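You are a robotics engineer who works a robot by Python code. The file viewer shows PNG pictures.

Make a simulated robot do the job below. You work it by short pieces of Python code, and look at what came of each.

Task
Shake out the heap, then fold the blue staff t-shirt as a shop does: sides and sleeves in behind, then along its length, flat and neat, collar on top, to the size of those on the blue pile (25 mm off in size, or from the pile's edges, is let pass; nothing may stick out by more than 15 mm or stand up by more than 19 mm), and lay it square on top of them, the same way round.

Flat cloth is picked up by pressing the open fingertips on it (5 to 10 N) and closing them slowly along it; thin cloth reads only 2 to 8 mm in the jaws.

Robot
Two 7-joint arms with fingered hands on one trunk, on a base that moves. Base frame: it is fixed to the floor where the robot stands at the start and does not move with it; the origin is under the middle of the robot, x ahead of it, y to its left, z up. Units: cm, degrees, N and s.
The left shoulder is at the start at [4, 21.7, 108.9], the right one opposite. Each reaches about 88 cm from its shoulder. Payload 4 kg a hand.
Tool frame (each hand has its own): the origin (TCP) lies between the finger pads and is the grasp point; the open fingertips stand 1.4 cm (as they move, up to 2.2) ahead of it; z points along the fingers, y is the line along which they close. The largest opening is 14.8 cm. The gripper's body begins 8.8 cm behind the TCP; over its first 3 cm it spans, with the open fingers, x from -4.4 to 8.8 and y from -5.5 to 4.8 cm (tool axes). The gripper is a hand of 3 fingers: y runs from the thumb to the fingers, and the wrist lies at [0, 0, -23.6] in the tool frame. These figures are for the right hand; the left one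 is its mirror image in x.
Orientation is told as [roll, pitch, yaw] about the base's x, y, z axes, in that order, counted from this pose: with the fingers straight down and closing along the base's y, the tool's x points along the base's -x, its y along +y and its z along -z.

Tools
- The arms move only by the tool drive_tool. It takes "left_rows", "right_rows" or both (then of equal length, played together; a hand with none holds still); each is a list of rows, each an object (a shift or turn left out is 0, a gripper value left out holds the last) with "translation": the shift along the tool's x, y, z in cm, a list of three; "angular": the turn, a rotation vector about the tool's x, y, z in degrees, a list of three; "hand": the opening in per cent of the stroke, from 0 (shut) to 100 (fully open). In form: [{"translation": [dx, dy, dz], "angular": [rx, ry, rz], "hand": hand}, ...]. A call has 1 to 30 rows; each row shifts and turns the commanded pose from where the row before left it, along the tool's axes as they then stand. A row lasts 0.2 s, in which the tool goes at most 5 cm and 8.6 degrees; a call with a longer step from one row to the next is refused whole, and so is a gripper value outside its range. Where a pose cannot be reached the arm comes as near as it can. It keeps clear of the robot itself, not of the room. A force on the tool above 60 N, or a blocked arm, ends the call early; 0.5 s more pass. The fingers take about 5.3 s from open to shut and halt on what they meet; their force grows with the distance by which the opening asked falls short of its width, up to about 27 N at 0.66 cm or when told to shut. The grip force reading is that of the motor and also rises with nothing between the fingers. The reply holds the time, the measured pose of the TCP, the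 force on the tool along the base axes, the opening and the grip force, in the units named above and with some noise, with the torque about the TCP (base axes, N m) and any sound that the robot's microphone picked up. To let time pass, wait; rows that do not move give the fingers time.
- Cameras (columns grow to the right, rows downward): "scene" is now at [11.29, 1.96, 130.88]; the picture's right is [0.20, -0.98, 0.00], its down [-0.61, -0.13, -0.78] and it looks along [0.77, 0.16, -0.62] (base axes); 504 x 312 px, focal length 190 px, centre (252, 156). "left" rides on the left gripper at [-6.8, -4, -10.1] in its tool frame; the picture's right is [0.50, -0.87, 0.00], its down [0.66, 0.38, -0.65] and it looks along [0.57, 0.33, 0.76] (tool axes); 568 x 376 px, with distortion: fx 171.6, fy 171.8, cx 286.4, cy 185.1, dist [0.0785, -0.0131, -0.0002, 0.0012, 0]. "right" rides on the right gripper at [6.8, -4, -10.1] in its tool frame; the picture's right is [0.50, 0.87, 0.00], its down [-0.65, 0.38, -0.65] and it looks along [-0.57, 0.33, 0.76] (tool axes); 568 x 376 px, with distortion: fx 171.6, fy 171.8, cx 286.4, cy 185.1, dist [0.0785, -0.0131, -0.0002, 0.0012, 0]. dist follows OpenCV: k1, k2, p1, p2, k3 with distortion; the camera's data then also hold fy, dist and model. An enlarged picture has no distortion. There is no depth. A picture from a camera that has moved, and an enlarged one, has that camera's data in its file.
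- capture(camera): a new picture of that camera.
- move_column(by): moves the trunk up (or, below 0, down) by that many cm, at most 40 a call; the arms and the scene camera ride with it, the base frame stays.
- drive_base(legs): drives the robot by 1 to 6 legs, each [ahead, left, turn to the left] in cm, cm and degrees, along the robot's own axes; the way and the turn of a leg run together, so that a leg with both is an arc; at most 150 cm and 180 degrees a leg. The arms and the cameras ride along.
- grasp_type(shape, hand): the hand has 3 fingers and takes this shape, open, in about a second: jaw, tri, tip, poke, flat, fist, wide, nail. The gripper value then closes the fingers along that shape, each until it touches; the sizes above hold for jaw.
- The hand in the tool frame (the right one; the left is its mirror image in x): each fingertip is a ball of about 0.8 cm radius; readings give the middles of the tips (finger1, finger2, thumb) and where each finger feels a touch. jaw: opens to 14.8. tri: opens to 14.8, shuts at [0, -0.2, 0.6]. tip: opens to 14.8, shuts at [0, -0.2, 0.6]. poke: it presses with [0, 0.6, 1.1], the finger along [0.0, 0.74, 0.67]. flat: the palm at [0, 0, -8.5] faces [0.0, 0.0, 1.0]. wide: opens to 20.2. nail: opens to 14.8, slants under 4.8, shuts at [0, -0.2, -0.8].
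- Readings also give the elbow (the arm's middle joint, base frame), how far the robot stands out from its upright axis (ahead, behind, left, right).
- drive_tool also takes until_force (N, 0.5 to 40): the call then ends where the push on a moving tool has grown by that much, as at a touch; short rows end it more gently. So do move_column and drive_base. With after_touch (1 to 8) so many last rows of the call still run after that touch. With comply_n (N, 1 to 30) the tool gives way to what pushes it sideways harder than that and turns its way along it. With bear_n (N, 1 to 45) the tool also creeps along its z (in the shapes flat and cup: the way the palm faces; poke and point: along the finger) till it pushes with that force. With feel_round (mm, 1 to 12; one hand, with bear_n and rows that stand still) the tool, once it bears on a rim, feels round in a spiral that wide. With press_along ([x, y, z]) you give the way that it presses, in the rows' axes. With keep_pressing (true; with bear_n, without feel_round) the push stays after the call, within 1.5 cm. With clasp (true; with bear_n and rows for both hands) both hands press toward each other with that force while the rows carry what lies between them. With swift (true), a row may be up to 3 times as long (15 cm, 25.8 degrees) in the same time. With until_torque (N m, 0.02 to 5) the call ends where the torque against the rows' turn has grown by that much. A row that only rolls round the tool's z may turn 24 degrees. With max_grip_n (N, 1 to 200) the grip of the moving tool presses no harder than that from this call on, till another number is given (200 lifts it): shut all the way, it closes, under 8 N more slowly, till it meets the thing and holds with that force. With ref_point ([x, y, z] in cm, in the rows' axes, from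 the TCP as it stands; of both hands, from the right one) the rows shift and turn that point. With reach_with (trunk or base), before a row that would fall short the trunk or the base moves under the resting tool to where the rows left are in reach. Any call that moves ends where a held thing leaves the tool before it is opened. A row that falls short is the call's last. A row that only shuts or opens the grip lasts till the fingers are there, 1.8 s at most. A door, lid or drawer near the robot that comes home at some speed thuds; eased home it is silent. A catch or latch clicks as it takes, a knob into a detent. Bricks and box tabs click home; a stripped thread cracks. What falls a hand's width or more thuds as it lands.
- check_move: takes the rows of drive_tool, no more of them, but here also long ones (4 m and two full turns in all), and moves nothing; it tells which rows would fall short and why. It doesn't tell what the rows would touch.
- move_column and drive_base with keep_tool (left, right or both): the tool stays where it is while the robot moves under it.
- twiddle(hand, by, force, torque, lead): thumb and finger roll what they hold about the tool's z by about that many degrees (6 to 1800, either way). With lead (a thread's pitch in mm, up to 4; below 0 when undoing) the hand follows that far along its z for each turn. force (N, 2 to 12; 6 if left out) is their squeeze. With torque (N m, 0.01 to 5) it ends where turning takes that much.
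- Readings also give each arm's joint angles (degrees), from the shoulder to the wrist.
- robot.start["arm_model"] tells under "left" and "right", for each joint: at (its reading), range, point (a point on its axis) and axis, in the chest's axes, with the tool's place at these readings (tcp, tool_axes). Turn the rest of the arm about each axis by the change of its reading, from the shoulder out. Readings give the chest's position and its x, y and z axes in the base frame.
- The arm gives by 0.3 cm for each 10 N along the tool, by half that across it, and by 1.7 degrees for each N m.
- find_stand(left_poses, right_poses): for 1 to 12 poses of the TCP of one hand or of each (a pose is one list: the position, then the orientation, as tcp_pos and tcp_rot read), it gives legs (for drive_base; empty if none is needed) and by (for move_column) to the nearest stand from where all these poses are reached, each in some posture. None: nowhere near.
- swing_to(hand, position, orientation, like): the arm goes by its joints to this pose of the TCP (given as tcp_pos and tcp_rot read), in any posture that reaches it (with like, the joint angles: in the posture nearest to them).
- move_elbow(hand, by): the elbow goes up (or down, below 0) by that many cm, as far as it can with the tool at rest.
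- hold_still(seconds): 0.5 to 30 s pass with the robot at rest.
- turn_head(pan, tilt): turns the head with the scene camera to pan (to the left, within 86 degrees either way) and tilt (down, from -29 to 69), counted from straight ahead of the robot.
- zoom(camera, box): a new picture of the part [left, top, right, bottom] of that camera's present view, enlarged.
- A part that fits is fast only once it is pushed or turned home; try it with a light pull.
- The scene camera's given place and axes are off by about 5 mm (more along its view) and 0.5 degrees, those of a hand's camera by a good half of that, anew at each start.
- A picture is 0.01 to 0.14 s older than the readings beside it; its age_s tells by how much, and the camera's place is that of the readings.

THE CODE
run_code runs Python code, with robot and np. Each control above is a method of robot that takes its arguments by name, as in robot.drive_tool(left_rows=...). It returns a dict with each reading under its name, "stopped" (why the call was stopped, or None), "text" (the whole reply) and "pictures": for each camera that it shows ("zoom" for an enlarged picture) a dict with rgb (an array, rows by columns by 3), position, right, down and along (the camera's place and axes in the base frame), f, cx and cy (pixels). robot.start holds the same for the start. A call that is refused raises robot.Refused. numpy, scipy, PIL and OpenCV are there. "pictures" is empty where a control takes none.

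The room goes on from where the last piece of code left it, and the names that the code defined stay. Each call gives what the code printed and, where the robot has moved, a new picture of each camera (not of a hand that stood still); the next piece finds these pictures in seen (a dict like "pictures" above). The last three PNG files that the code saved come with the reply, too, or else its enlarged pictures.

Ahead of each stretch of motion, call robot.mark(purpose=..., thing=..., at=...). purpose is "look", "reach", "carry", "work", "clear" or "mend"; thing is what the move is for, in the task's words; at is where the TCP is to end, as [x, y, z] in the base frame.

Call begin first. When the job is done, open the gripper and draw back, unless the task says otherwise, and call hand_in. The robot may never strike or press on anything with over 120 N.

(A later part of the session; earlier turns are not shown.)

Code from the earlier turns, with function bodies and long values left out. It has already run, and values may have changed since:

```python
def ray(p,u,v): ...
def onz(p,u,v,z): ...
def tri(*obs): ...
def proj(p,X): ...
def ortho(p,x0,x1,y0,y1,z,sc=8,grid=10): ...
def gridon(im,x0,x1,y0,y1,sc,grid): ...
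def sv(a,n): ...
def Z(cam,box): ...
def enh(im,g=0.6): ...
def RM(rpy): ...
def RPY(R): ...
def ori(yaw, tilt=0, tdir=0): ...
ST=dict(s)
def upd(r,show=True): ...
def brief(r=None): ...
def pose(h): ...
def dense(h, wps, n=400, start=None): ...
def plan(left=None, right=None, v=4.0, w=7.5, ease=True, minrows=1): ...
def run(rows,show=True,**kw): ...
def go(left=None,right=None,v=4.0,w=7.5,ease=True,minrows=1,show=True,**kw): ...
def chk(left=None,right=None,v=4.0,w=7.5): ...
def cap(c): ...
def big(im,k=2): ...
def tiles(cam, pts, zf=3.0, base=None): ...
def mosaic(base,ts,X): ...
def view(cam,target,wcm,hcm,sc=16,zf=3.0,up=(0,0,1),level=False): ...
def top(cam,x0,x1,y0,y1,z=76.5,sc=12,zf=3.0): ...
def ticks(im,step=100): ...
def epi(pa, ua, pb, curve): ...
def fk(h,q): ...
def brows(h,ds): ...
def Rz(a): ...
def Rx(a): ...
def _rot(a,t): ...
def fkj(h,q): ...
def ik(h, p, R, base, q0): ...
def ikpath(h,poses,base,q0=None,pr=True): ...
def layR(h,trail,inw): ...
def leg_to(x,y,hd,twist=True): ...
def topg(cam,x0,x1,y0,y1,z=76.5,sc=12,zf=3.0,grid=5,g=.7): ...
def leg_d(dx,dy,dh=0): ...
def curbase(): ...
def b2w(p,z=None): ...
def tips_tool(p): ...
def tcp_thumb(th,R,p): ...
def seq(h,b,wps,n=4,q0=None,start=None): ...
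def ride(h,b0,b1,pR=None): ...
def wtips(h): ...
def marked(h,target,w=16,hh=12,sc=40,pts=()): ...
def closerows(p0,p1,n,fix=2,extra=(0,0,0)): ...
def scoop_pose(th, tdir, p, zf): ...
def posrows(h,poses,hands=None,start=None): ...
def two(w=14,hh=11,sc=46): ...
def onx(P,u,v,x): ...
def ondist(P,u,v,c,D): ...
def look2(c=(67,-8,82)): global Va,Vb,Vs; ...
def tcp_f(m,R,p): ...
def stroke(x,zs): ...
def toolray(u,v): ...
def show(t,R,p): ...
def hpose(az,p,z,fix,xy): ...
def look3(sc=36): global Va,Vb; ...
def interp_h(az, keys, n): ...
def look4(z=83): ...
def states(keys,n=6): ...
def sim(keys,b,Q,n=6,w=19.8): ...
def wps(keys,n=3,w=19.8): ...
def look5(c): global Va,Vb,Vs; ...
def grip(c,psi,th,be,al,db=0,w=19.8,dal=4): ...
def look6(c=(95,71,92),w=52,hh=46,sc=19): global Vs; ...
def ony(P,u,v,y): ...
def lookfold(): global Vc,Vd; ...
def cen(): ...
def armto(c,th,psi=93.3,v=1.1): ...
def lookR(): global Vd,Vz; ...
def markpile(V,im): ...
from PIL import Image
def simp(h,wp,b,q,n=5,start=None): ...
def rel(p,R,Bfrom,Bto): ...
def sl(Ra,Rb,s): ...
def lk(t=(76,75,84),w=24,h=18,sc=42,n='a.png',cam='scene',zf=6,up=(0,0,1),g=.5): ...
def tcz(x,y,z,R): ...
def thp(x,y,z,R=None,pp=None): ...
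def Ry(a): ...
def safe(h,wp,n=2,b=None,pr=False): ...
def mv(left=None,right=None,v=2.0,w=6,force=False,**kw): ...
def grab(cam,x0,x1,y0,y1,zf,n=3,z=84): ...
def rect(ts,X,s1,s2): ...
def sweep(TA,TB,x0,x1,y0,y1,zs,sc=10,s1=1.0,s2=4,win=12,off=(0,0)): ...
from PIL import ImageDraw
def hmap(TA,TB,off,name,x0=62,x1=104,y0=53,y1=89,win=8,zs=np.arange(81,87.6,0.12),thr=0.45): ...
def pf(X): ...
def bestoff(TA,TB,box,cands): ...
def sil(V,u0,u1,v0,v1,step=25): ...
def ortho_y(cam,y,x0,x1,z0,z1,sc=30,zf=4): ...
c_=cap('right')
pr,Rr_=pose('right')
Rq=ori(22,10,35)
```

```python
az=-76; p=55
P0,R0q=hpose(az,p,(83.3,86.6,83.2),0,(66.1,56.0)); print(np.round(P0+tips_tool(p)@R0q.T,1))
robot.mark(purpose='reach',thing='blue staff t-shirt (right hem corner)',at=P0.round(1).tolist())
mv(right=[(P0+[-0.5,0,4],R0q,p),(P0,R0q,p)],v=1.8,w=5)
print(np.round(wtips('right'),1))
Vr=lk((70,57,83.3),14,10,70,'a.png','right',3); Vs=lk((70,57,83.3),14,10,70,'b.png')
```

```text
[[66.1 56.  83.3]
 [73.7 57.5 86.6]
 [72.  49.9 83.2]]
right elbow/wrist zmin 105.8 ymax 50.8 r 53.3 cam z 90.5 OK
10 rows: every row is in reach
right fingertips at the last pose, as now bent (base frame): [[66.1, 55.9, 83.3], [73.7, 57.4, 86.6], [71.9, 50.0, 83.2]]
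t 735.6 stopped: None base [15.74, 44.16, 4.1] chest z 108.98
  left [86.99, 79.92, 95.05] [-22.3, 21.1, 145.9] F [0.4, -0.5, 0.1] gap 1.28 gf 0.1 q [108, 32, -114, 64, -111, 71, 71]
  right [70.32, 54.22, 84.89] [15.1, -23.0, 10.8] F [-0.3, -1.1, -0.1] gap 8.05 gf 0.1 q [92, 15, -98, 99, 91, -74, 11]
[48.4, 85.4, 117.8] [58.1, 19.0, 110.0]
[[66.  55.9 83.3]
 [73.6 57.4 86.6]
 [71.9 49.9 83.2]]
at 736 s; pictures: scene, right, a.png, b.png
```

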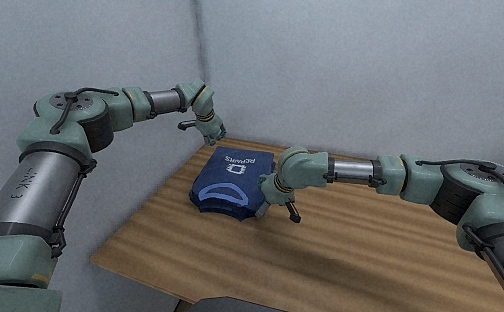

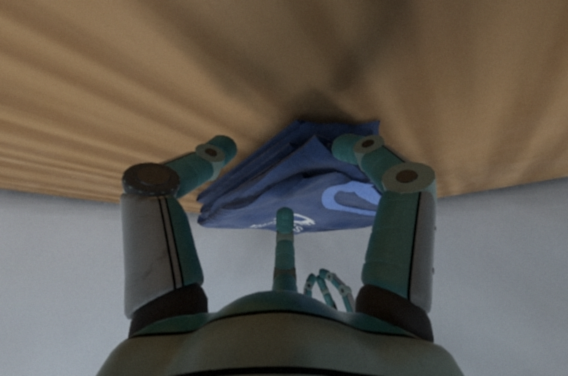

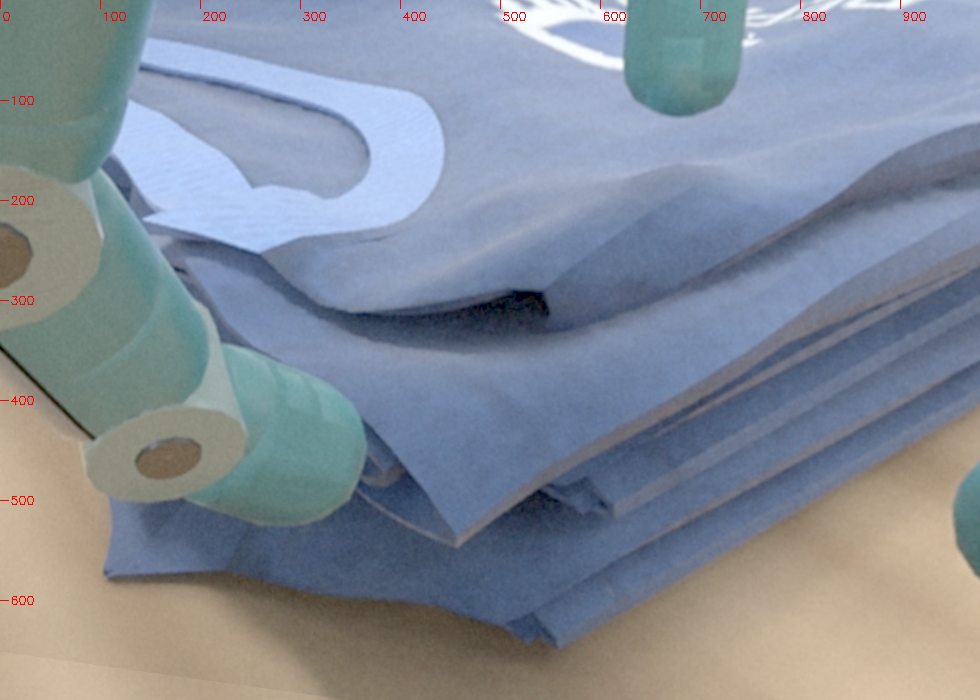

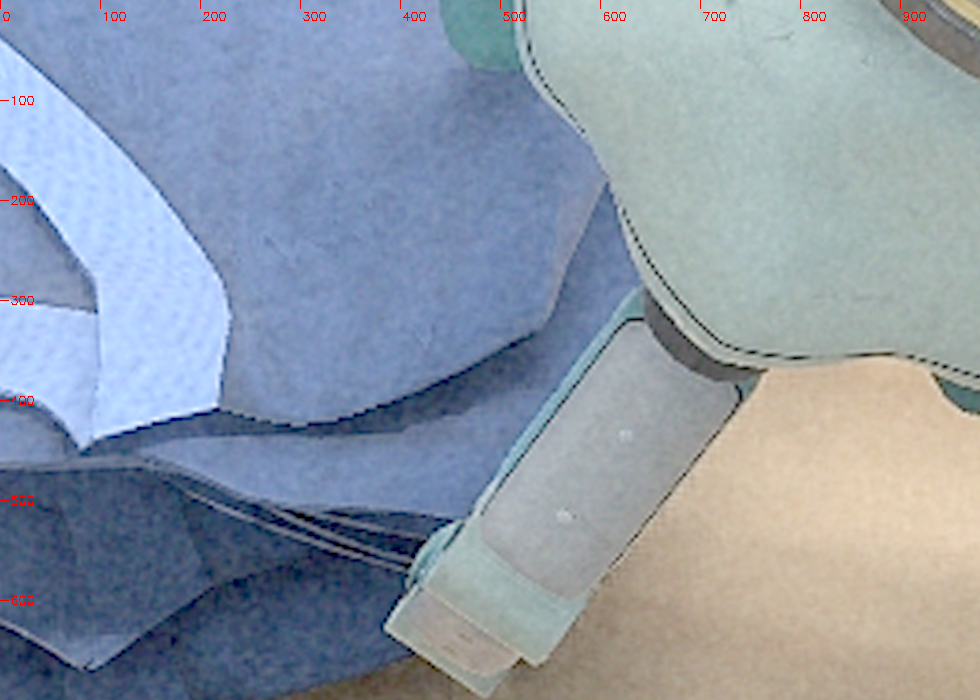

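```python
def tri2(V,u,v,o2,X2):
    o,d=ray(V,u,v); o2=np.array(o2,float); d2=np.array(X2,float)-o2; d2/=np.linalg.norm(d2)
    A=np.zeros((3,3));b=np.zeros(3)
    for oo,dd in((o,d),(o2,d2)):
        M=np.eye(3)-np.outer(dd,dd);A+=M;b+=M@oo
    X=np.linalg.solve(A,b); return np.round(X,2), round(float(np.linalg.norm((np.eye(3)-np.outer(d,d))@(X-o))),2)
oc=(66.73,50.41,107.7)
print(tri2(Vr,456,545,oc,(67.8,54.55,84.3)),tri2(Vr,545,292,oc,(70.4,56.35,84.3)),tri2(Vr,143,219,oc,(66.85,61.85,84.3)),tri2(Vr,265,252,oc,(68.1,60.35,84.3)))
print([np.round(onx(Vr,u,v,67.8),1) for u,v in((398,475),(372,480),(385,440),(380,502),(330,380))])
```

```text
(array([67.92, 54.93, 82.07]), 0.03) (array([70.41, 56.33, 84.34]), 0.02) (array([66.85, 61.72, 84.57]), 0.0) (array([68.15, 60.39, 84.15]), 0.05)
[array([67.8, 56. , 82.6]), array([67.8, 56.7, 82.1]), array([67.8, 56.3, 83. ]), array([67.8, 56.5, 81.9]), array([67.8, 57.7, 83.2])]
at 736 s; pictures: none, as the robot has not moved
```

```python
robot.mark(purpose='work',thing='blue staff t-shirt (tuck hem corner under shoulder)',at=[71,55,84])
poses=[];hs=[]
for s in np.linspace(0,1,7)[1:]:
    poses.append(hpose(az,55,(83.3-0.7*s,86.6-2.2*s,83.2-0.8*s),0,(66.1+0.7*s,56.0+0.1*s))); hs.append(55)
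for s in np.linspace(0,1,11)[1:]:
    pp=55-19*s; poses.append(hpose(az-2*s,pp,(82.6,84.4,82.4+0.2*s),0,(66.8+1.15*s,56.1+0.4*s))); hs.append(pp)
print(np.round(poses[5][0]+tips_tool(55)@poses[5][1].T,1),np.round(poses[-1][0]+tips_tool(36)@poses[-1][1].T,1))
if safe('right',[poses[5],poses[-1]]):
    r=robot.drive_tool(right_rows=posrows('right',poses,hs)+[{},{}]); upd(r); print(np.round(wtips('right'),1))
Vr=lk((70,57,83.3),14,10,70,'a.png','right',3); Vs=lk((72,62,83.5),22,15,45,'b.png')
```

```text
[[66.8 56.1 82.6]
 [74.8 58.  84.4]
 [72.7 50.1 82.4]] [[68.  56.5 82.6]
 [73.6 57.5 84.4]
 [72.  52.  82.6]]
right elbow/wrist zmin 105.9 ymax 49.9 r 53.5 cam z 91.2 OK
t 739.7 stopped: None base [15.74, 44.16, 4.1] chest z 108.98
  left [87.0, 79.94, 95.05] [-22.3, 21.1, 145.9] F [0.1, -0.7, 0.3] gap 1.28 gf 0.0 q [108, 32, -114, 64, -111, 71, 71]
  right [71.04, 55.29, 83.73] [10.6, -17.6, 10.5] F [-0.3, -1.0, -0.1] gap 5.24 gf 0.0 q [93, 10, -100, 89, 100, -77, 8]
[[67.9 56.5 82.6]
 [73.5 57.6 84.4]
 [72.  52.2 82.6]]
at 740 s; pictures: scene, right, a.png, b.png
```

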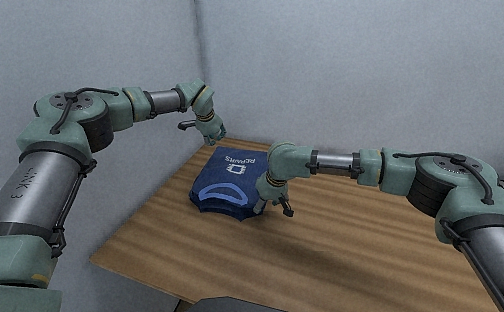

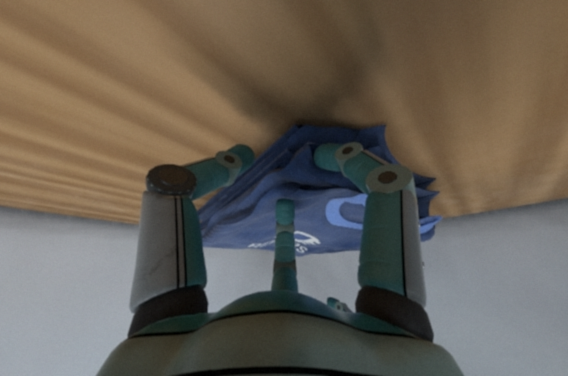

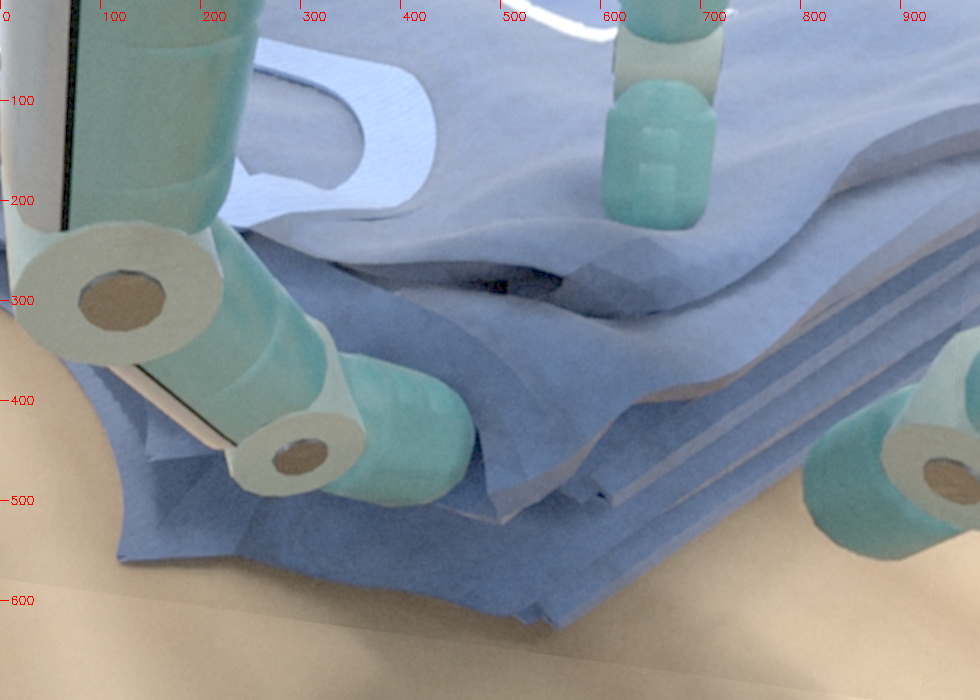

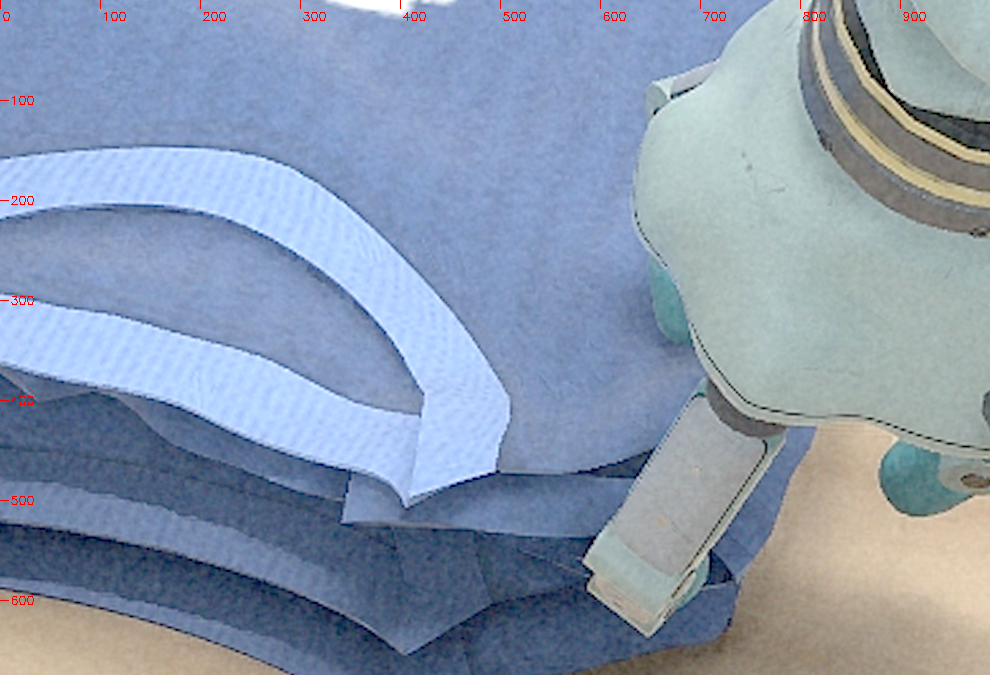

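```python
poses=[];hs=[]
def add(a,pp,zA,zB,zT,xy): poses.append(hpose(a,pp,(zA,zB,zT),0,xy)); hs.append(pp)
for s in np.linspace(0,1,4)[1:]: add(-78,36,82.6,84.4+1.8*s,82.6,(67.95-0.5*s,56.5-0.15*s))
for s in np.linspace(0,1,11)[1:]: add(-78+2*s,36+31*s,82.6,86.2+0.2*s,82.6,(67.45,56.35))
for s in np.linspace(0,1,6)[1:]: add(-76,67,82.6,86.4-2.3*s,82.6,(67.45,56.35))
print(np.round(poses[-1][0]+tips_tool(67)@poses[-1][1].T,1))
if safe('right',[poses[2],poses[12],poses[-1]]):
    r=robot.drive_tool(right_rows=posrows('right',poses,hs)+[{},{},{}]); upd(r); print(np.round(wtips('right'),1),ST['right_wrist_torque'],[ (k,v) for k,v in ST.items() if 'right' in k and 'touch' in k])
Vr=lk((72,57,83.3),18,12,55,'a.png','right',3); Vs=lk((72,62,83.5),22,15,45,'b.png')
```

```text
[[67.4 56.4 82.6]
 [77.  58.7 84.1]
 [74.4 49.2 82.6]]
right elbow/wrist zmin 101.2 ymax 51.8 r 56.7 cam z 85.3 OK
t 744.6 stopped: None base [15.74, 44.16, 4.1] chest z 108.98
  left [87.0, 79.92, 95.06] [-22.3, 21.1, 145.9] F [0.1, -0.5, 0.5] gap 1.28 gf 0.1 q [108, 32, -114, 64, -111, 71, 71]
  right [72.91, 54.58, 83.69] [5.0, -8.4, 13.3] F [0.7, -1.0, -0.7] gap 9.85 gf 0.2 q [95, 4, -102, 72, 118, -85, -6]
[[67.5 56.3 82.5]
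 [77.2 58.5 84.1]
 [74.4 49.2 82.5]] [0.18, 0.09, 0.08] [('right_touch', [[1.6, 1.59, 1.51], [-1.59, 1.5, 1.45], None])]
at 745 s; pictures: scene, right, a.png, b.png
```

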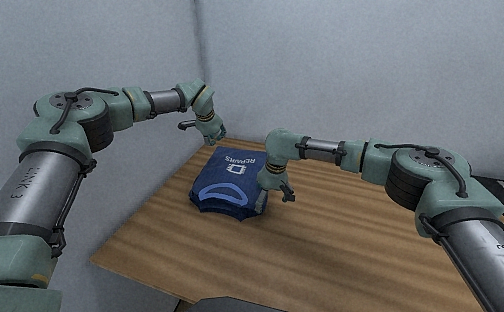

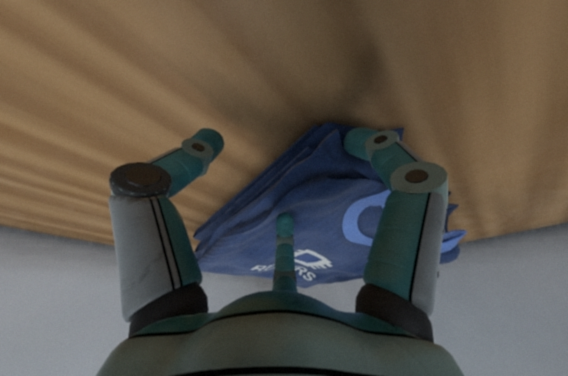

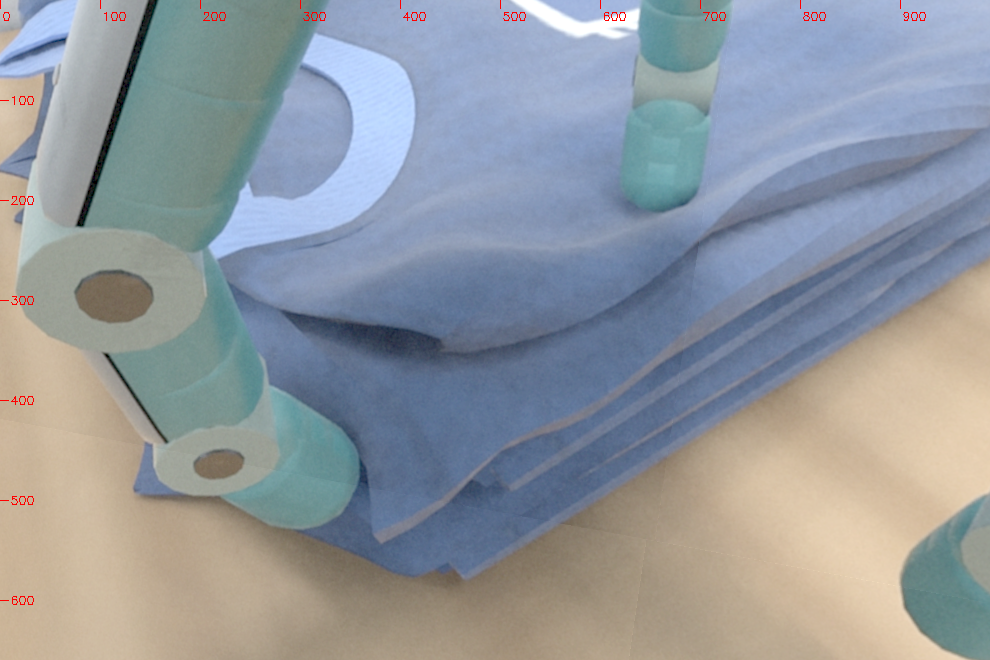

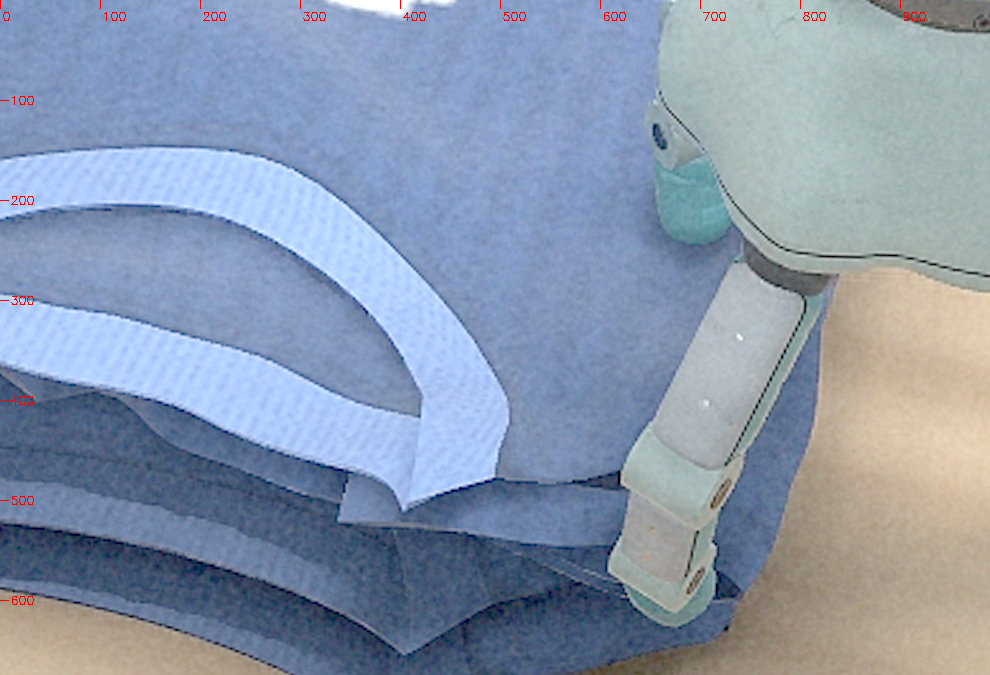

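```python
f0=np.array(ST['right_force']); zB=84.1
for i in range(3):
    zB-=0.25
    r=robot.drive_tool(right_rows=posrows('right',[hpose(-76,67,(82.6,zB,82.6),0,(67.45,56.35))])+[{},{},{}]); upd(r,False)
    df=np.array(ST['right_force'])-f0; print(zB,np.round(df,1),np.round(wtips('right')[1],2))
    if df[2]>1.4: break
poses=[];hs=[]
for s in np.linspace(0,1,9)[1:]: add(-76-2*s,67-13*s,82.6,zB,82.6,(67.45,56.35))
r=robot.drive_tool(right_rows=posrows('right',poses,hs)+[{},{},{}]); upd(r); print(np.round(wtips('right'),1),np.array(ST['right_force'])-f0)
Vr=lk((72,57,83.3),18,12,55,'a.png','right',3); Vs=lk((72,62,83.5),22,15,45,'b.png')
```

```text
83.85 [-0.7  0.7  1.3] [77.06 58.67 83.93]
83.6 [-0.4  0.5  1.8] [77.02 58.74 83.7 ]
t 749.2 stopped: None base [15.74, 44.16, 4.1] chest z 108.98
  left [87.0, 79.94, 95.05] [-22.3, 21.1, 145.9] F [0.1, 0.0, 0.2] gap 1.28 gf 0.1 q [108, 32, -114, 64, -111, 71, 71]
  right [71.96, 54.76, 83.52] [3.5, -6.9, 11.6] F [1.2, -0.6, 1.4] gap 7.96 gf 0.1 q [95, 2, -103, 72, 120, -87, -2]
[[67.6 56.3 82.5]
 [75.6 57.9 83.6]
 [73.1 50.1 82.6]] [0.5 0.4 2.1]
at 751 s; pictures: scene, right, a.png, b.png
```

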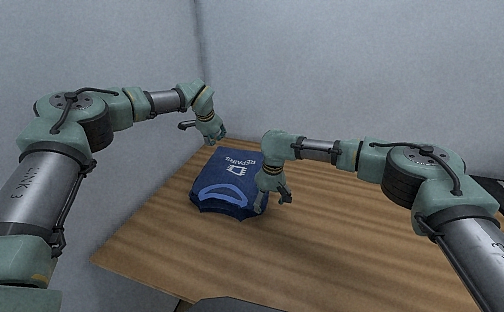

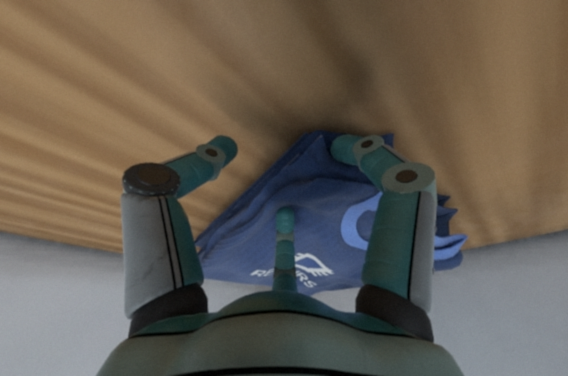

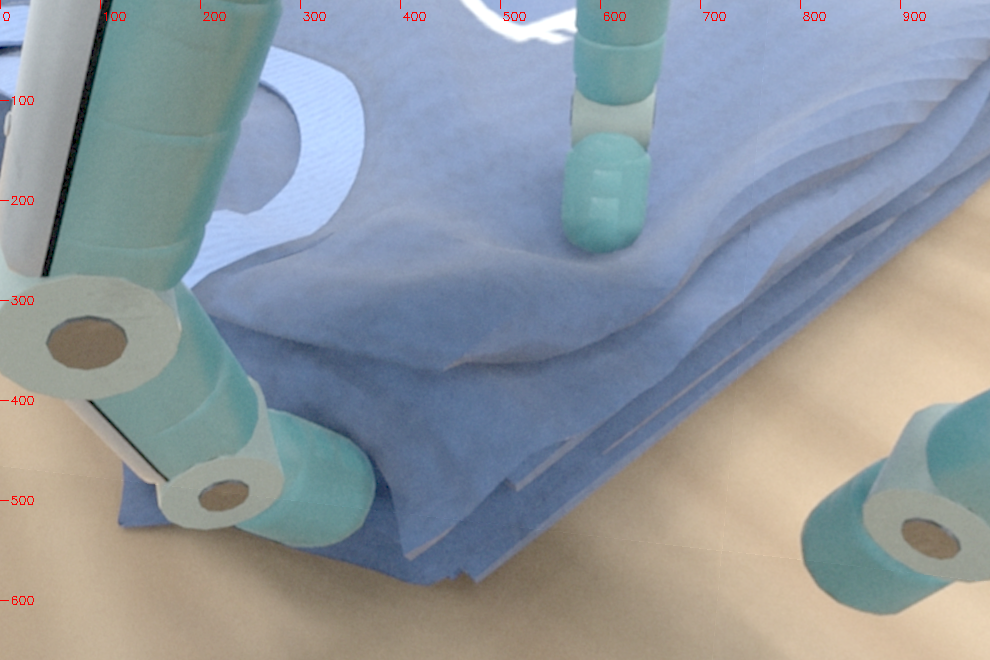

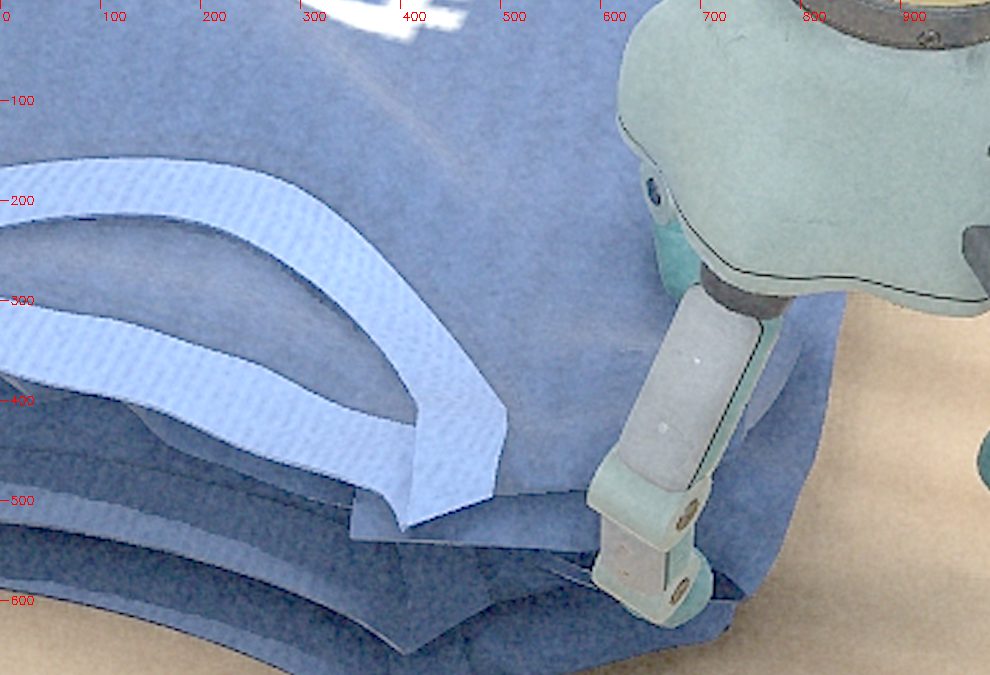

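```python
robot.mark(purpose='mend',thing='blue staff t-shirt (right side back to the pile edge)',at=[73.5,55,83.5])
poses=[];hs=[]
for s in np.linspace(0,1,11)[1:]: add(-78+3*s,54+12*s,82.6,zB,82.6,(67.55+0.9*s,56.35+0.35*s))
r=robot.drive_tool(right_rows=posrows('right',poses,hs)+[{},{}]); upd(r); print(np.round(wtips('right'),1),np.array(ST['right_force'])-f0)
poses=[];hs=[]
for s in np.linspace(0,1,5)[1:]: add(-75,66,82.6,zB+2.8*s,82.6,(68.45,56.7))
r=robot.drive_tool(right_rows=posrows('right',poses,hs)+[{},{}]); upd(r,False)
Vr=lk((72,57,83.3),18,12,55,'a.png','right',3); Vs=lk((72,62,83.5),22,15,45,'b.png'); Vs2=lk((92,66,83.5),30,18,33,'c.png')
```

```text
t 753.5 stopped: None base [15.74, 44.16, 4.1] chest z 108.98
  left [86.98, 79.94, 95.07] [-22.3, 21.1, 145.9] F [0.3, -0.4, 0.2] gap 1.28 gf 0.1 q [108, 32, -114, 64, -111, 71, 71]
  right [73.86, 55.16, 83.49] [3.7, -5.8, 15.0] F [-1.2, -0.5, 1.3] gap 9.86 gf 0.1 q [93, 0, -101, 64, 122, -90, -11]
[[68.4 56.6 82.7]
 [78.1 59.3 83.6]
 [75.4 49.7 82.5]] [-1.9  0.5  2. ]
at 755 s; pictures: scene, right, a.png, b.png, c.png
```

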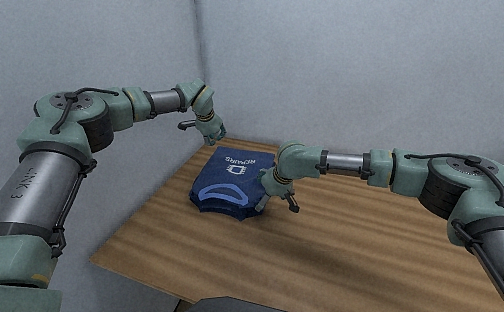

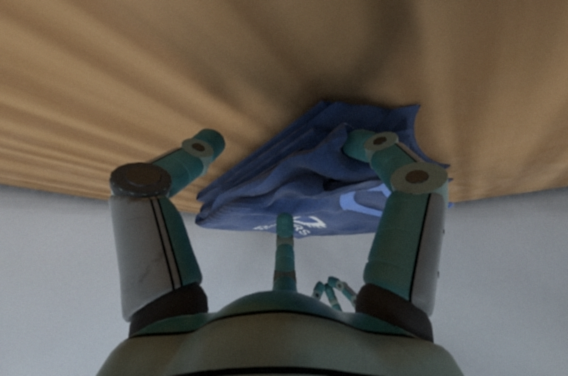

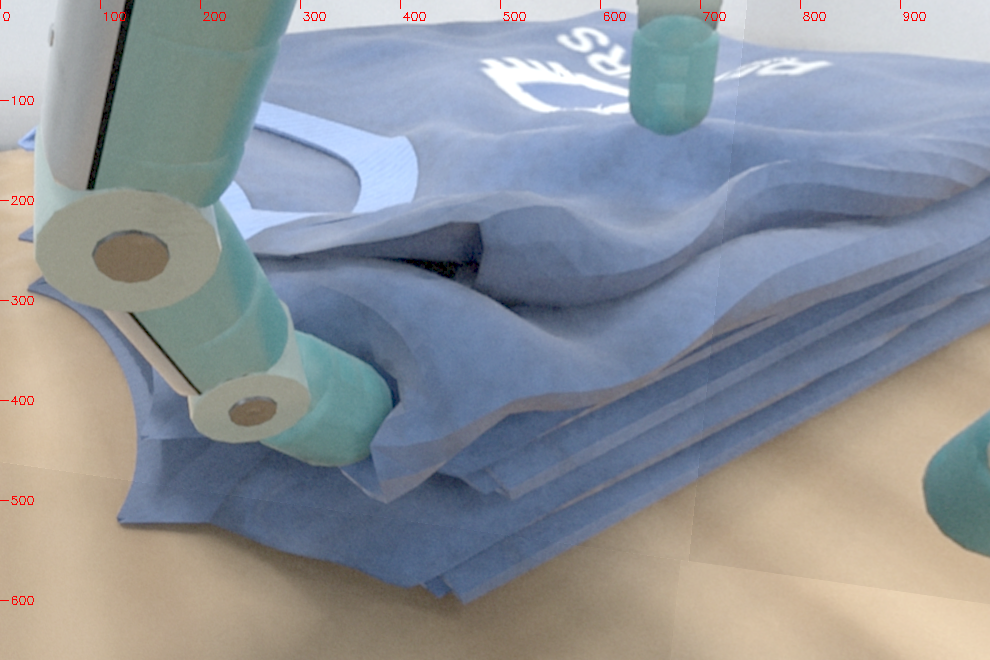

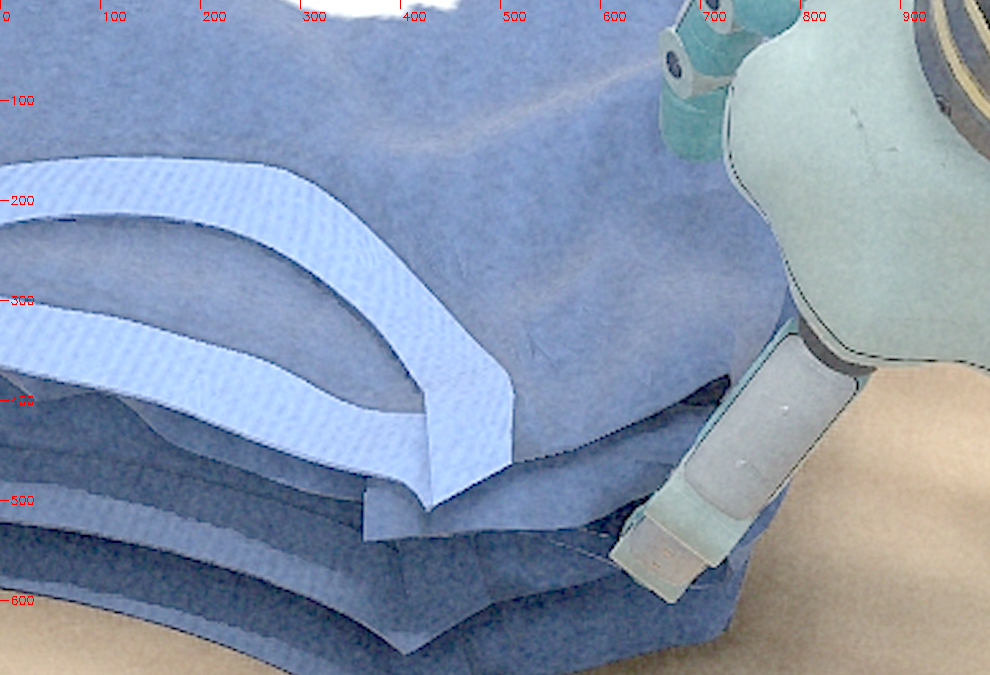

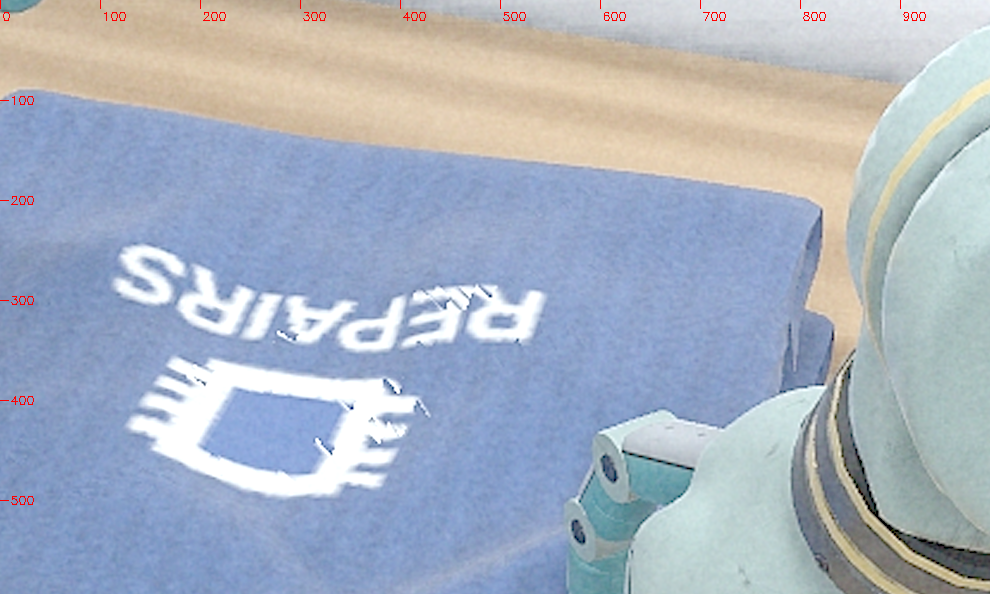

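```python
pr,Rr_=pose('right')
robot.mark(purpose='clear',thing='blue staff t-shirt',at=[82,49,92])
mv(right=[(pr+[-2.0,-0.8,0.3],None,None),(pr+[-1.5,-3,4],None,50),((82,49,92),ori(40,38,60),20)],v=1.6,w=6)
print(cap('right')['position'])
Vr=lk((82,58,83.3),40,16,30,'a.png','right',4); Vs=lk((80,66,83.5),36,26,28,'b.png')
```

```text
right elbow/wrist zmin 105.7 ymax 47.2 r 55.2 cam z 90.5 OK
13 rows: every row is in reach
right fingertips at the last pose, as now bent (base frame): [[77.0, 49.1, 89.3], [83.6, 53.5, 94.9], [86.0, 45.3, 90.2]]
t 759.3 stopped: None base [15.74, 44.16, 4.1] chest z 108.95
  left [87.0, 79.91, 95.06] [-22.3, 21.1, 145.9] F [0.0, -0.5, 0.3] gap 1.28 gf 0.0 q [108, 32, -114, 64, -111, 71, 71]
  right [81.99, 49.01, 91.94] [15.3, -35.6, 34.6] F [-0.7, -1.8, -0.8] gap 2.9 gf 0.1 q [90, 23, -86, 78, 107, -65, -53]
[48.4, 85.4, 117.8] [57.2, 14.0, 109.0]
[76.87 37.6  95.04]
at 759 s; pictures: scene, right, a.png, b.png
```

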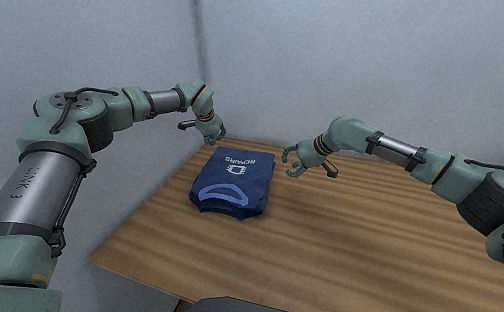

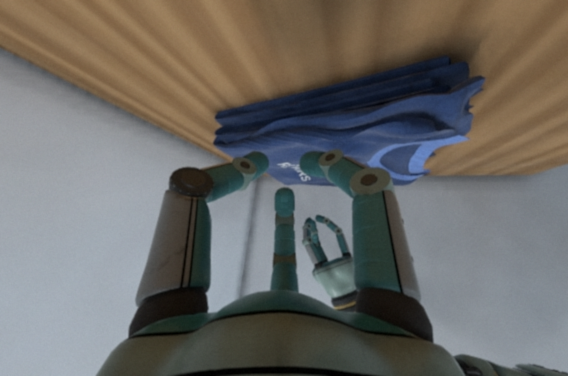

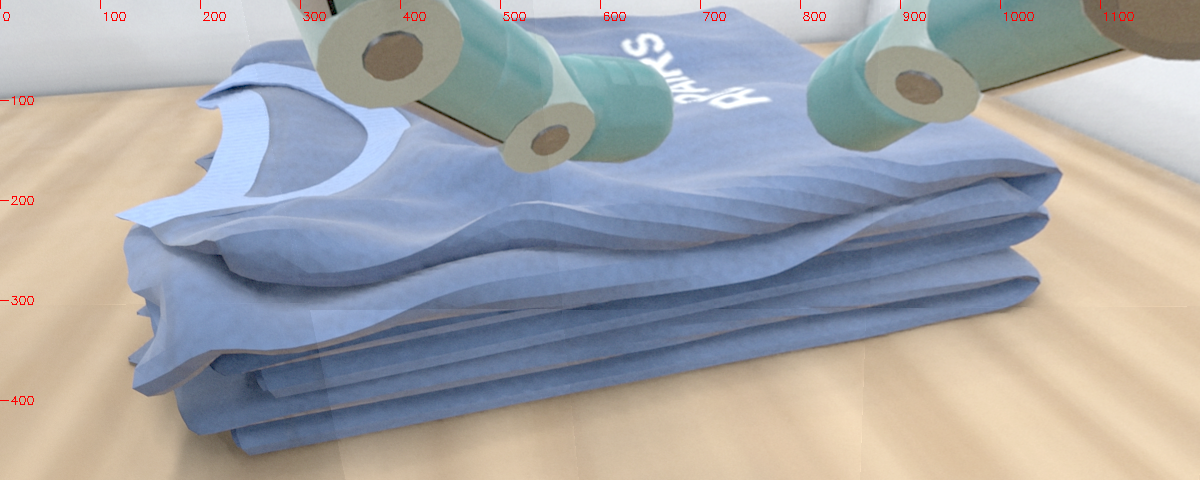

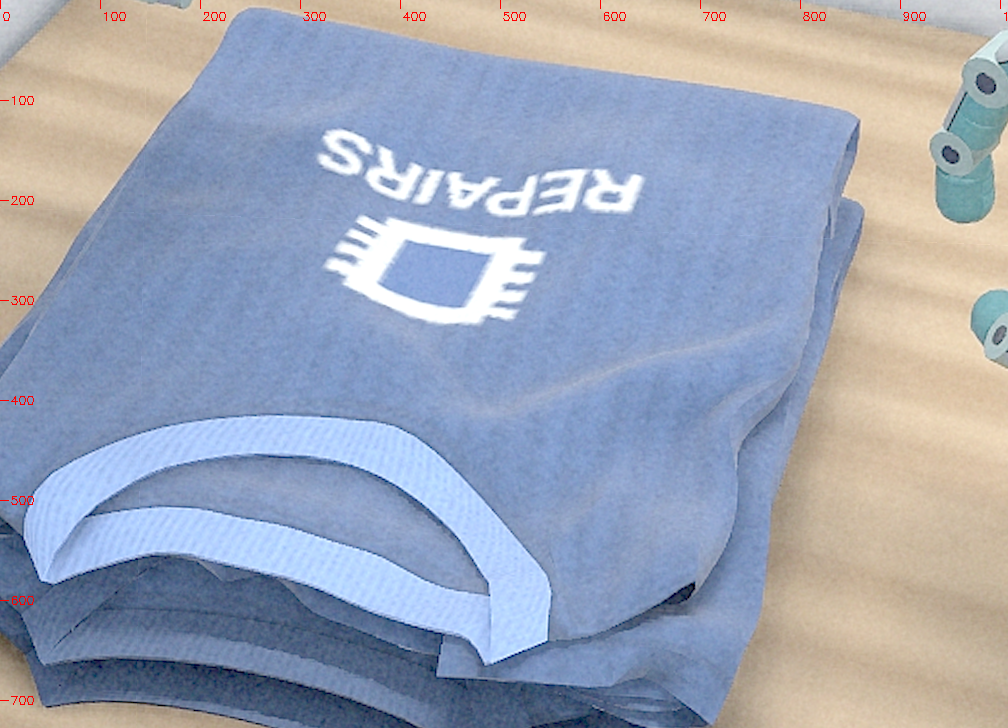

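```python
robot.mark(purpose='mend',thing='blue staff t-shirt (smooth ruck)',at=[69,59.5,85.4])
Ra=ori(40,24,35); Rb_=ori(40,10,35)
mv(right=[(tcz(83,58,89,Ra),Ra,8),(tcz(83.3,60.2,86,Ra),Ra,8)],v=1.6,w=5,show=False)
mv(right=[(tcz(82.6,60.3,84.75,Ra),Ra,None),(tcz(78.5,60.0,84.45,sl(Ra,Rb_,.6)),sl(Ra,Rb_,.6),None),(tcz(74,59.6,84.35,Rb_),Rb_,None)],v=0.7,w=4)
Vr=lk((74,58,83.3),20,13,50,'a.png','right',3); Vs=lk((80,66,83.5),36,26,28,'b.png')
```

```text
right elbow/wrist zmin 107.8 ymax 54.6 r 62.6 cam z 93.9 OK
10 rows: every row is in reach
right fingertips at the last pose, as now bent (base frame): [[81.2, 59.9, 85.2], [84.0, 62.2, 86.8], [84.7, 58.4, 86.1]]
[48.4, 85.4, 117.8] [57.1, 32.6, 109.7]
right elbow/wrist zmin 106.8 ymax 57.2 r 62.4 cam z 92.6 OK
16 rows: every row is in reach
right fingertips at the last pose, as now bent (base frame): [[72.7, 59.4, 84.2], [74.4, 60.9, 84.5], [74.9, 58.6, 84.3]]
t 766.2 stopped: None base [15.74, 44.16, 4.1] chest z 108.83
  left [87.0, 79.94, 95.05] [-22.3, 21.1, 145.9] F [-0.1, -0.6, 0.3] gap 1.28 gf 0.1 q [108, 32, -114, 64, -111, 72, 71]
  right [73.96, 59.59, 84.94] [-1.2, -10.1, 39.9] F [0.2, -0.4, -0.5] gap 1.13 gf 0.0 q [94, -6, -100, 59, 119, -89, -34]
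[48.4, 85.4, 117.8] [57.0, 32.4, 111.2]
at 766 s; pictures: scene, right, a.png, b.png
```

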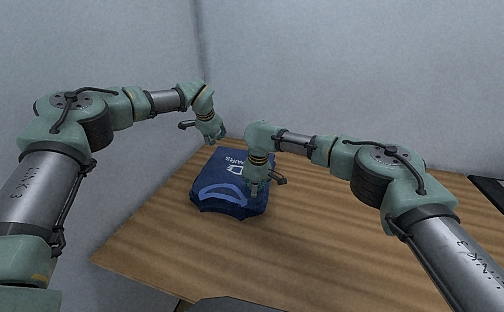

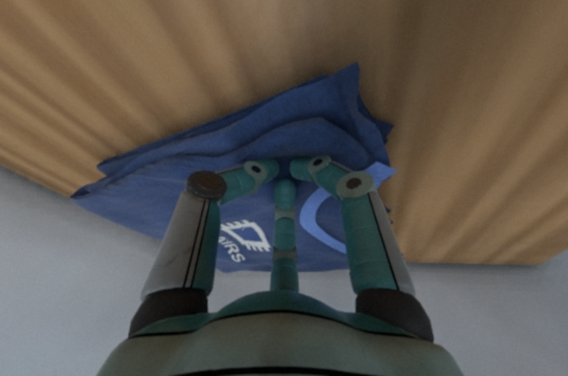

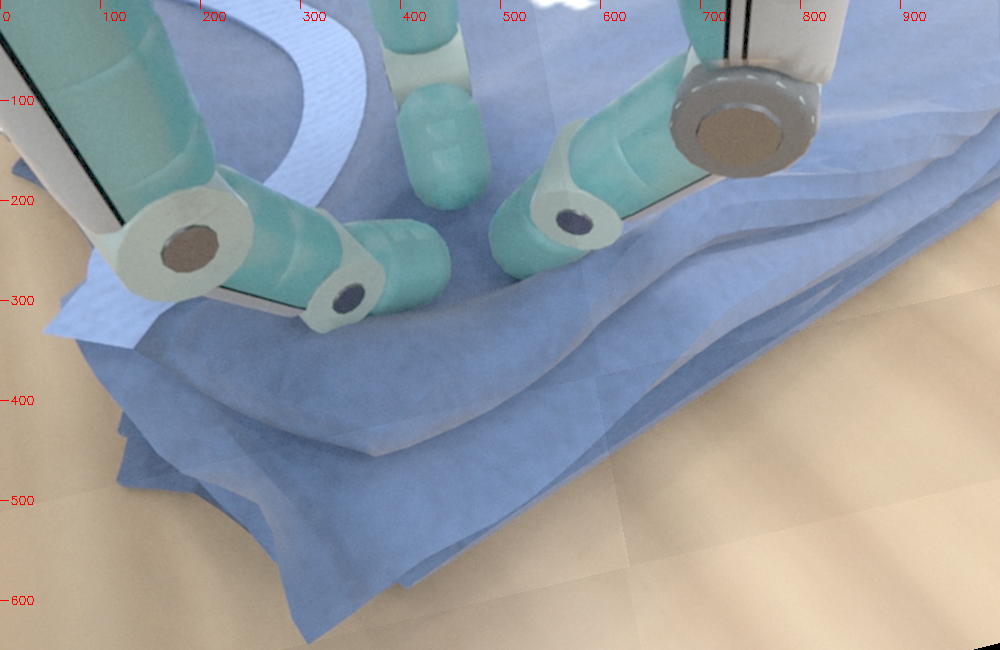

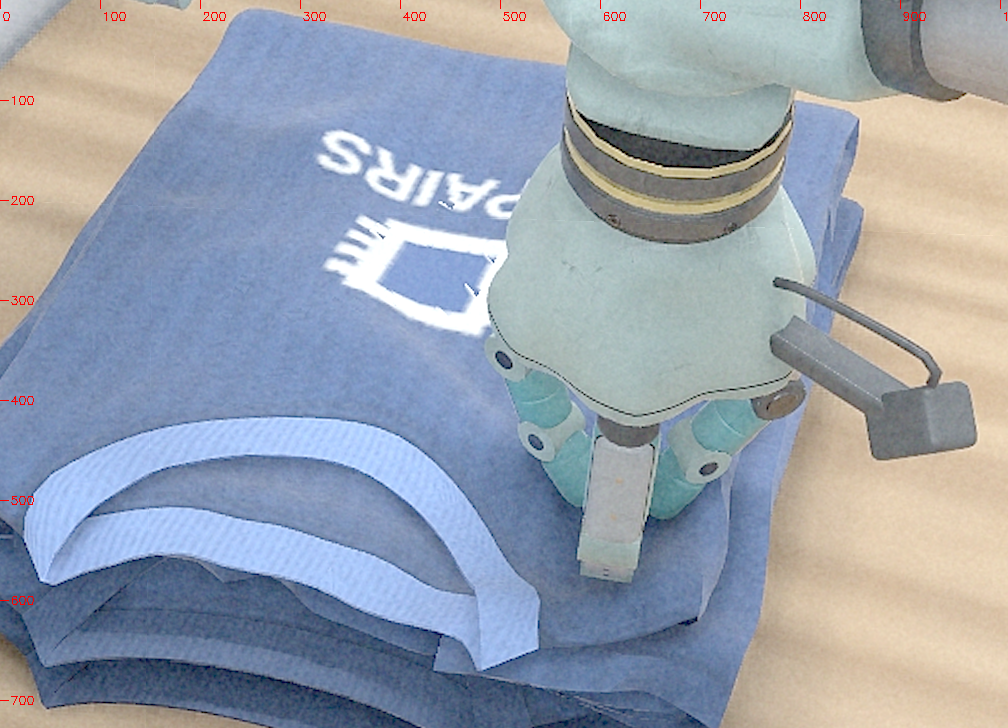

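```python
mv(right=[(tcz(71.5,58.7,84.4,Rb_),Rb_,None),(tcz(69.6,58.0,84.7,Rb_),Rb_,None),(tcz(68.4,57.6,85.6,Rb_),Rb_,None)],v=0.6,w=4,show=False)
robot.mark(purpose='clear',thing='blue staff t-shirt',at=[82,49,92])
pr,Rr_=pose('right')
mv(right=[(pr+[0,-1,3],None,None),((82,49,92),ori(40,38,60),20)],v=1.8,w=6)
Vr=lk((82,58,83.3),40,16,30,'a.png','right',4); Vs=lk((80,66,83.5),36,26,28,'b.png')
```

```text
right elbow/wrist zmin 108.2 ymax 56.8 r 58.8 cam z 95.2 OK
13 rows: every row is in reach
right fingertips at the last pose, as now bent (base frame): [[67.0, 57.3, 85.4], [68.9, 58.9, 85.8], [69.3, 56.5, 85.6]]
[48.4, 85.4, 117.8] [57.7, 28.1, 113.7]
right elbow/wrist zmin 105.9 ymax 54.7 r 55.2 cam z 94.8 OK
13 rows: every row is in reach
right fingertips at the last pose, as now bent (base frame): [[80.9, 49.2, 91.0], [82.5, 50.3, 92.4], [83.1, 48.3, 91.2]]
t 773.4 stopped: None base [15.74, 44.16, 4.1] chest z 108.89
  left [87.0, 79.9, 95.06] [-22.3, 21.1, 145.9] F [0.3, -0.8, 0.3] gap 1.28 gf 0.1 q [108, 32, -114, 64, -111, 72, 71]
  right [82.1, 48.88, 92.01] [15.1, -35.3, 34.9] F [-1.0, -1.9, -0.2] gap 2.88 gf 0.0 q [89, 23, -84, 78, 107, -67, -53]
[48.4, 85.4, 117.8] [57.2, 14.1, 108.5]
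at 773 s; pictures: scene, right, a.png, b.png
```

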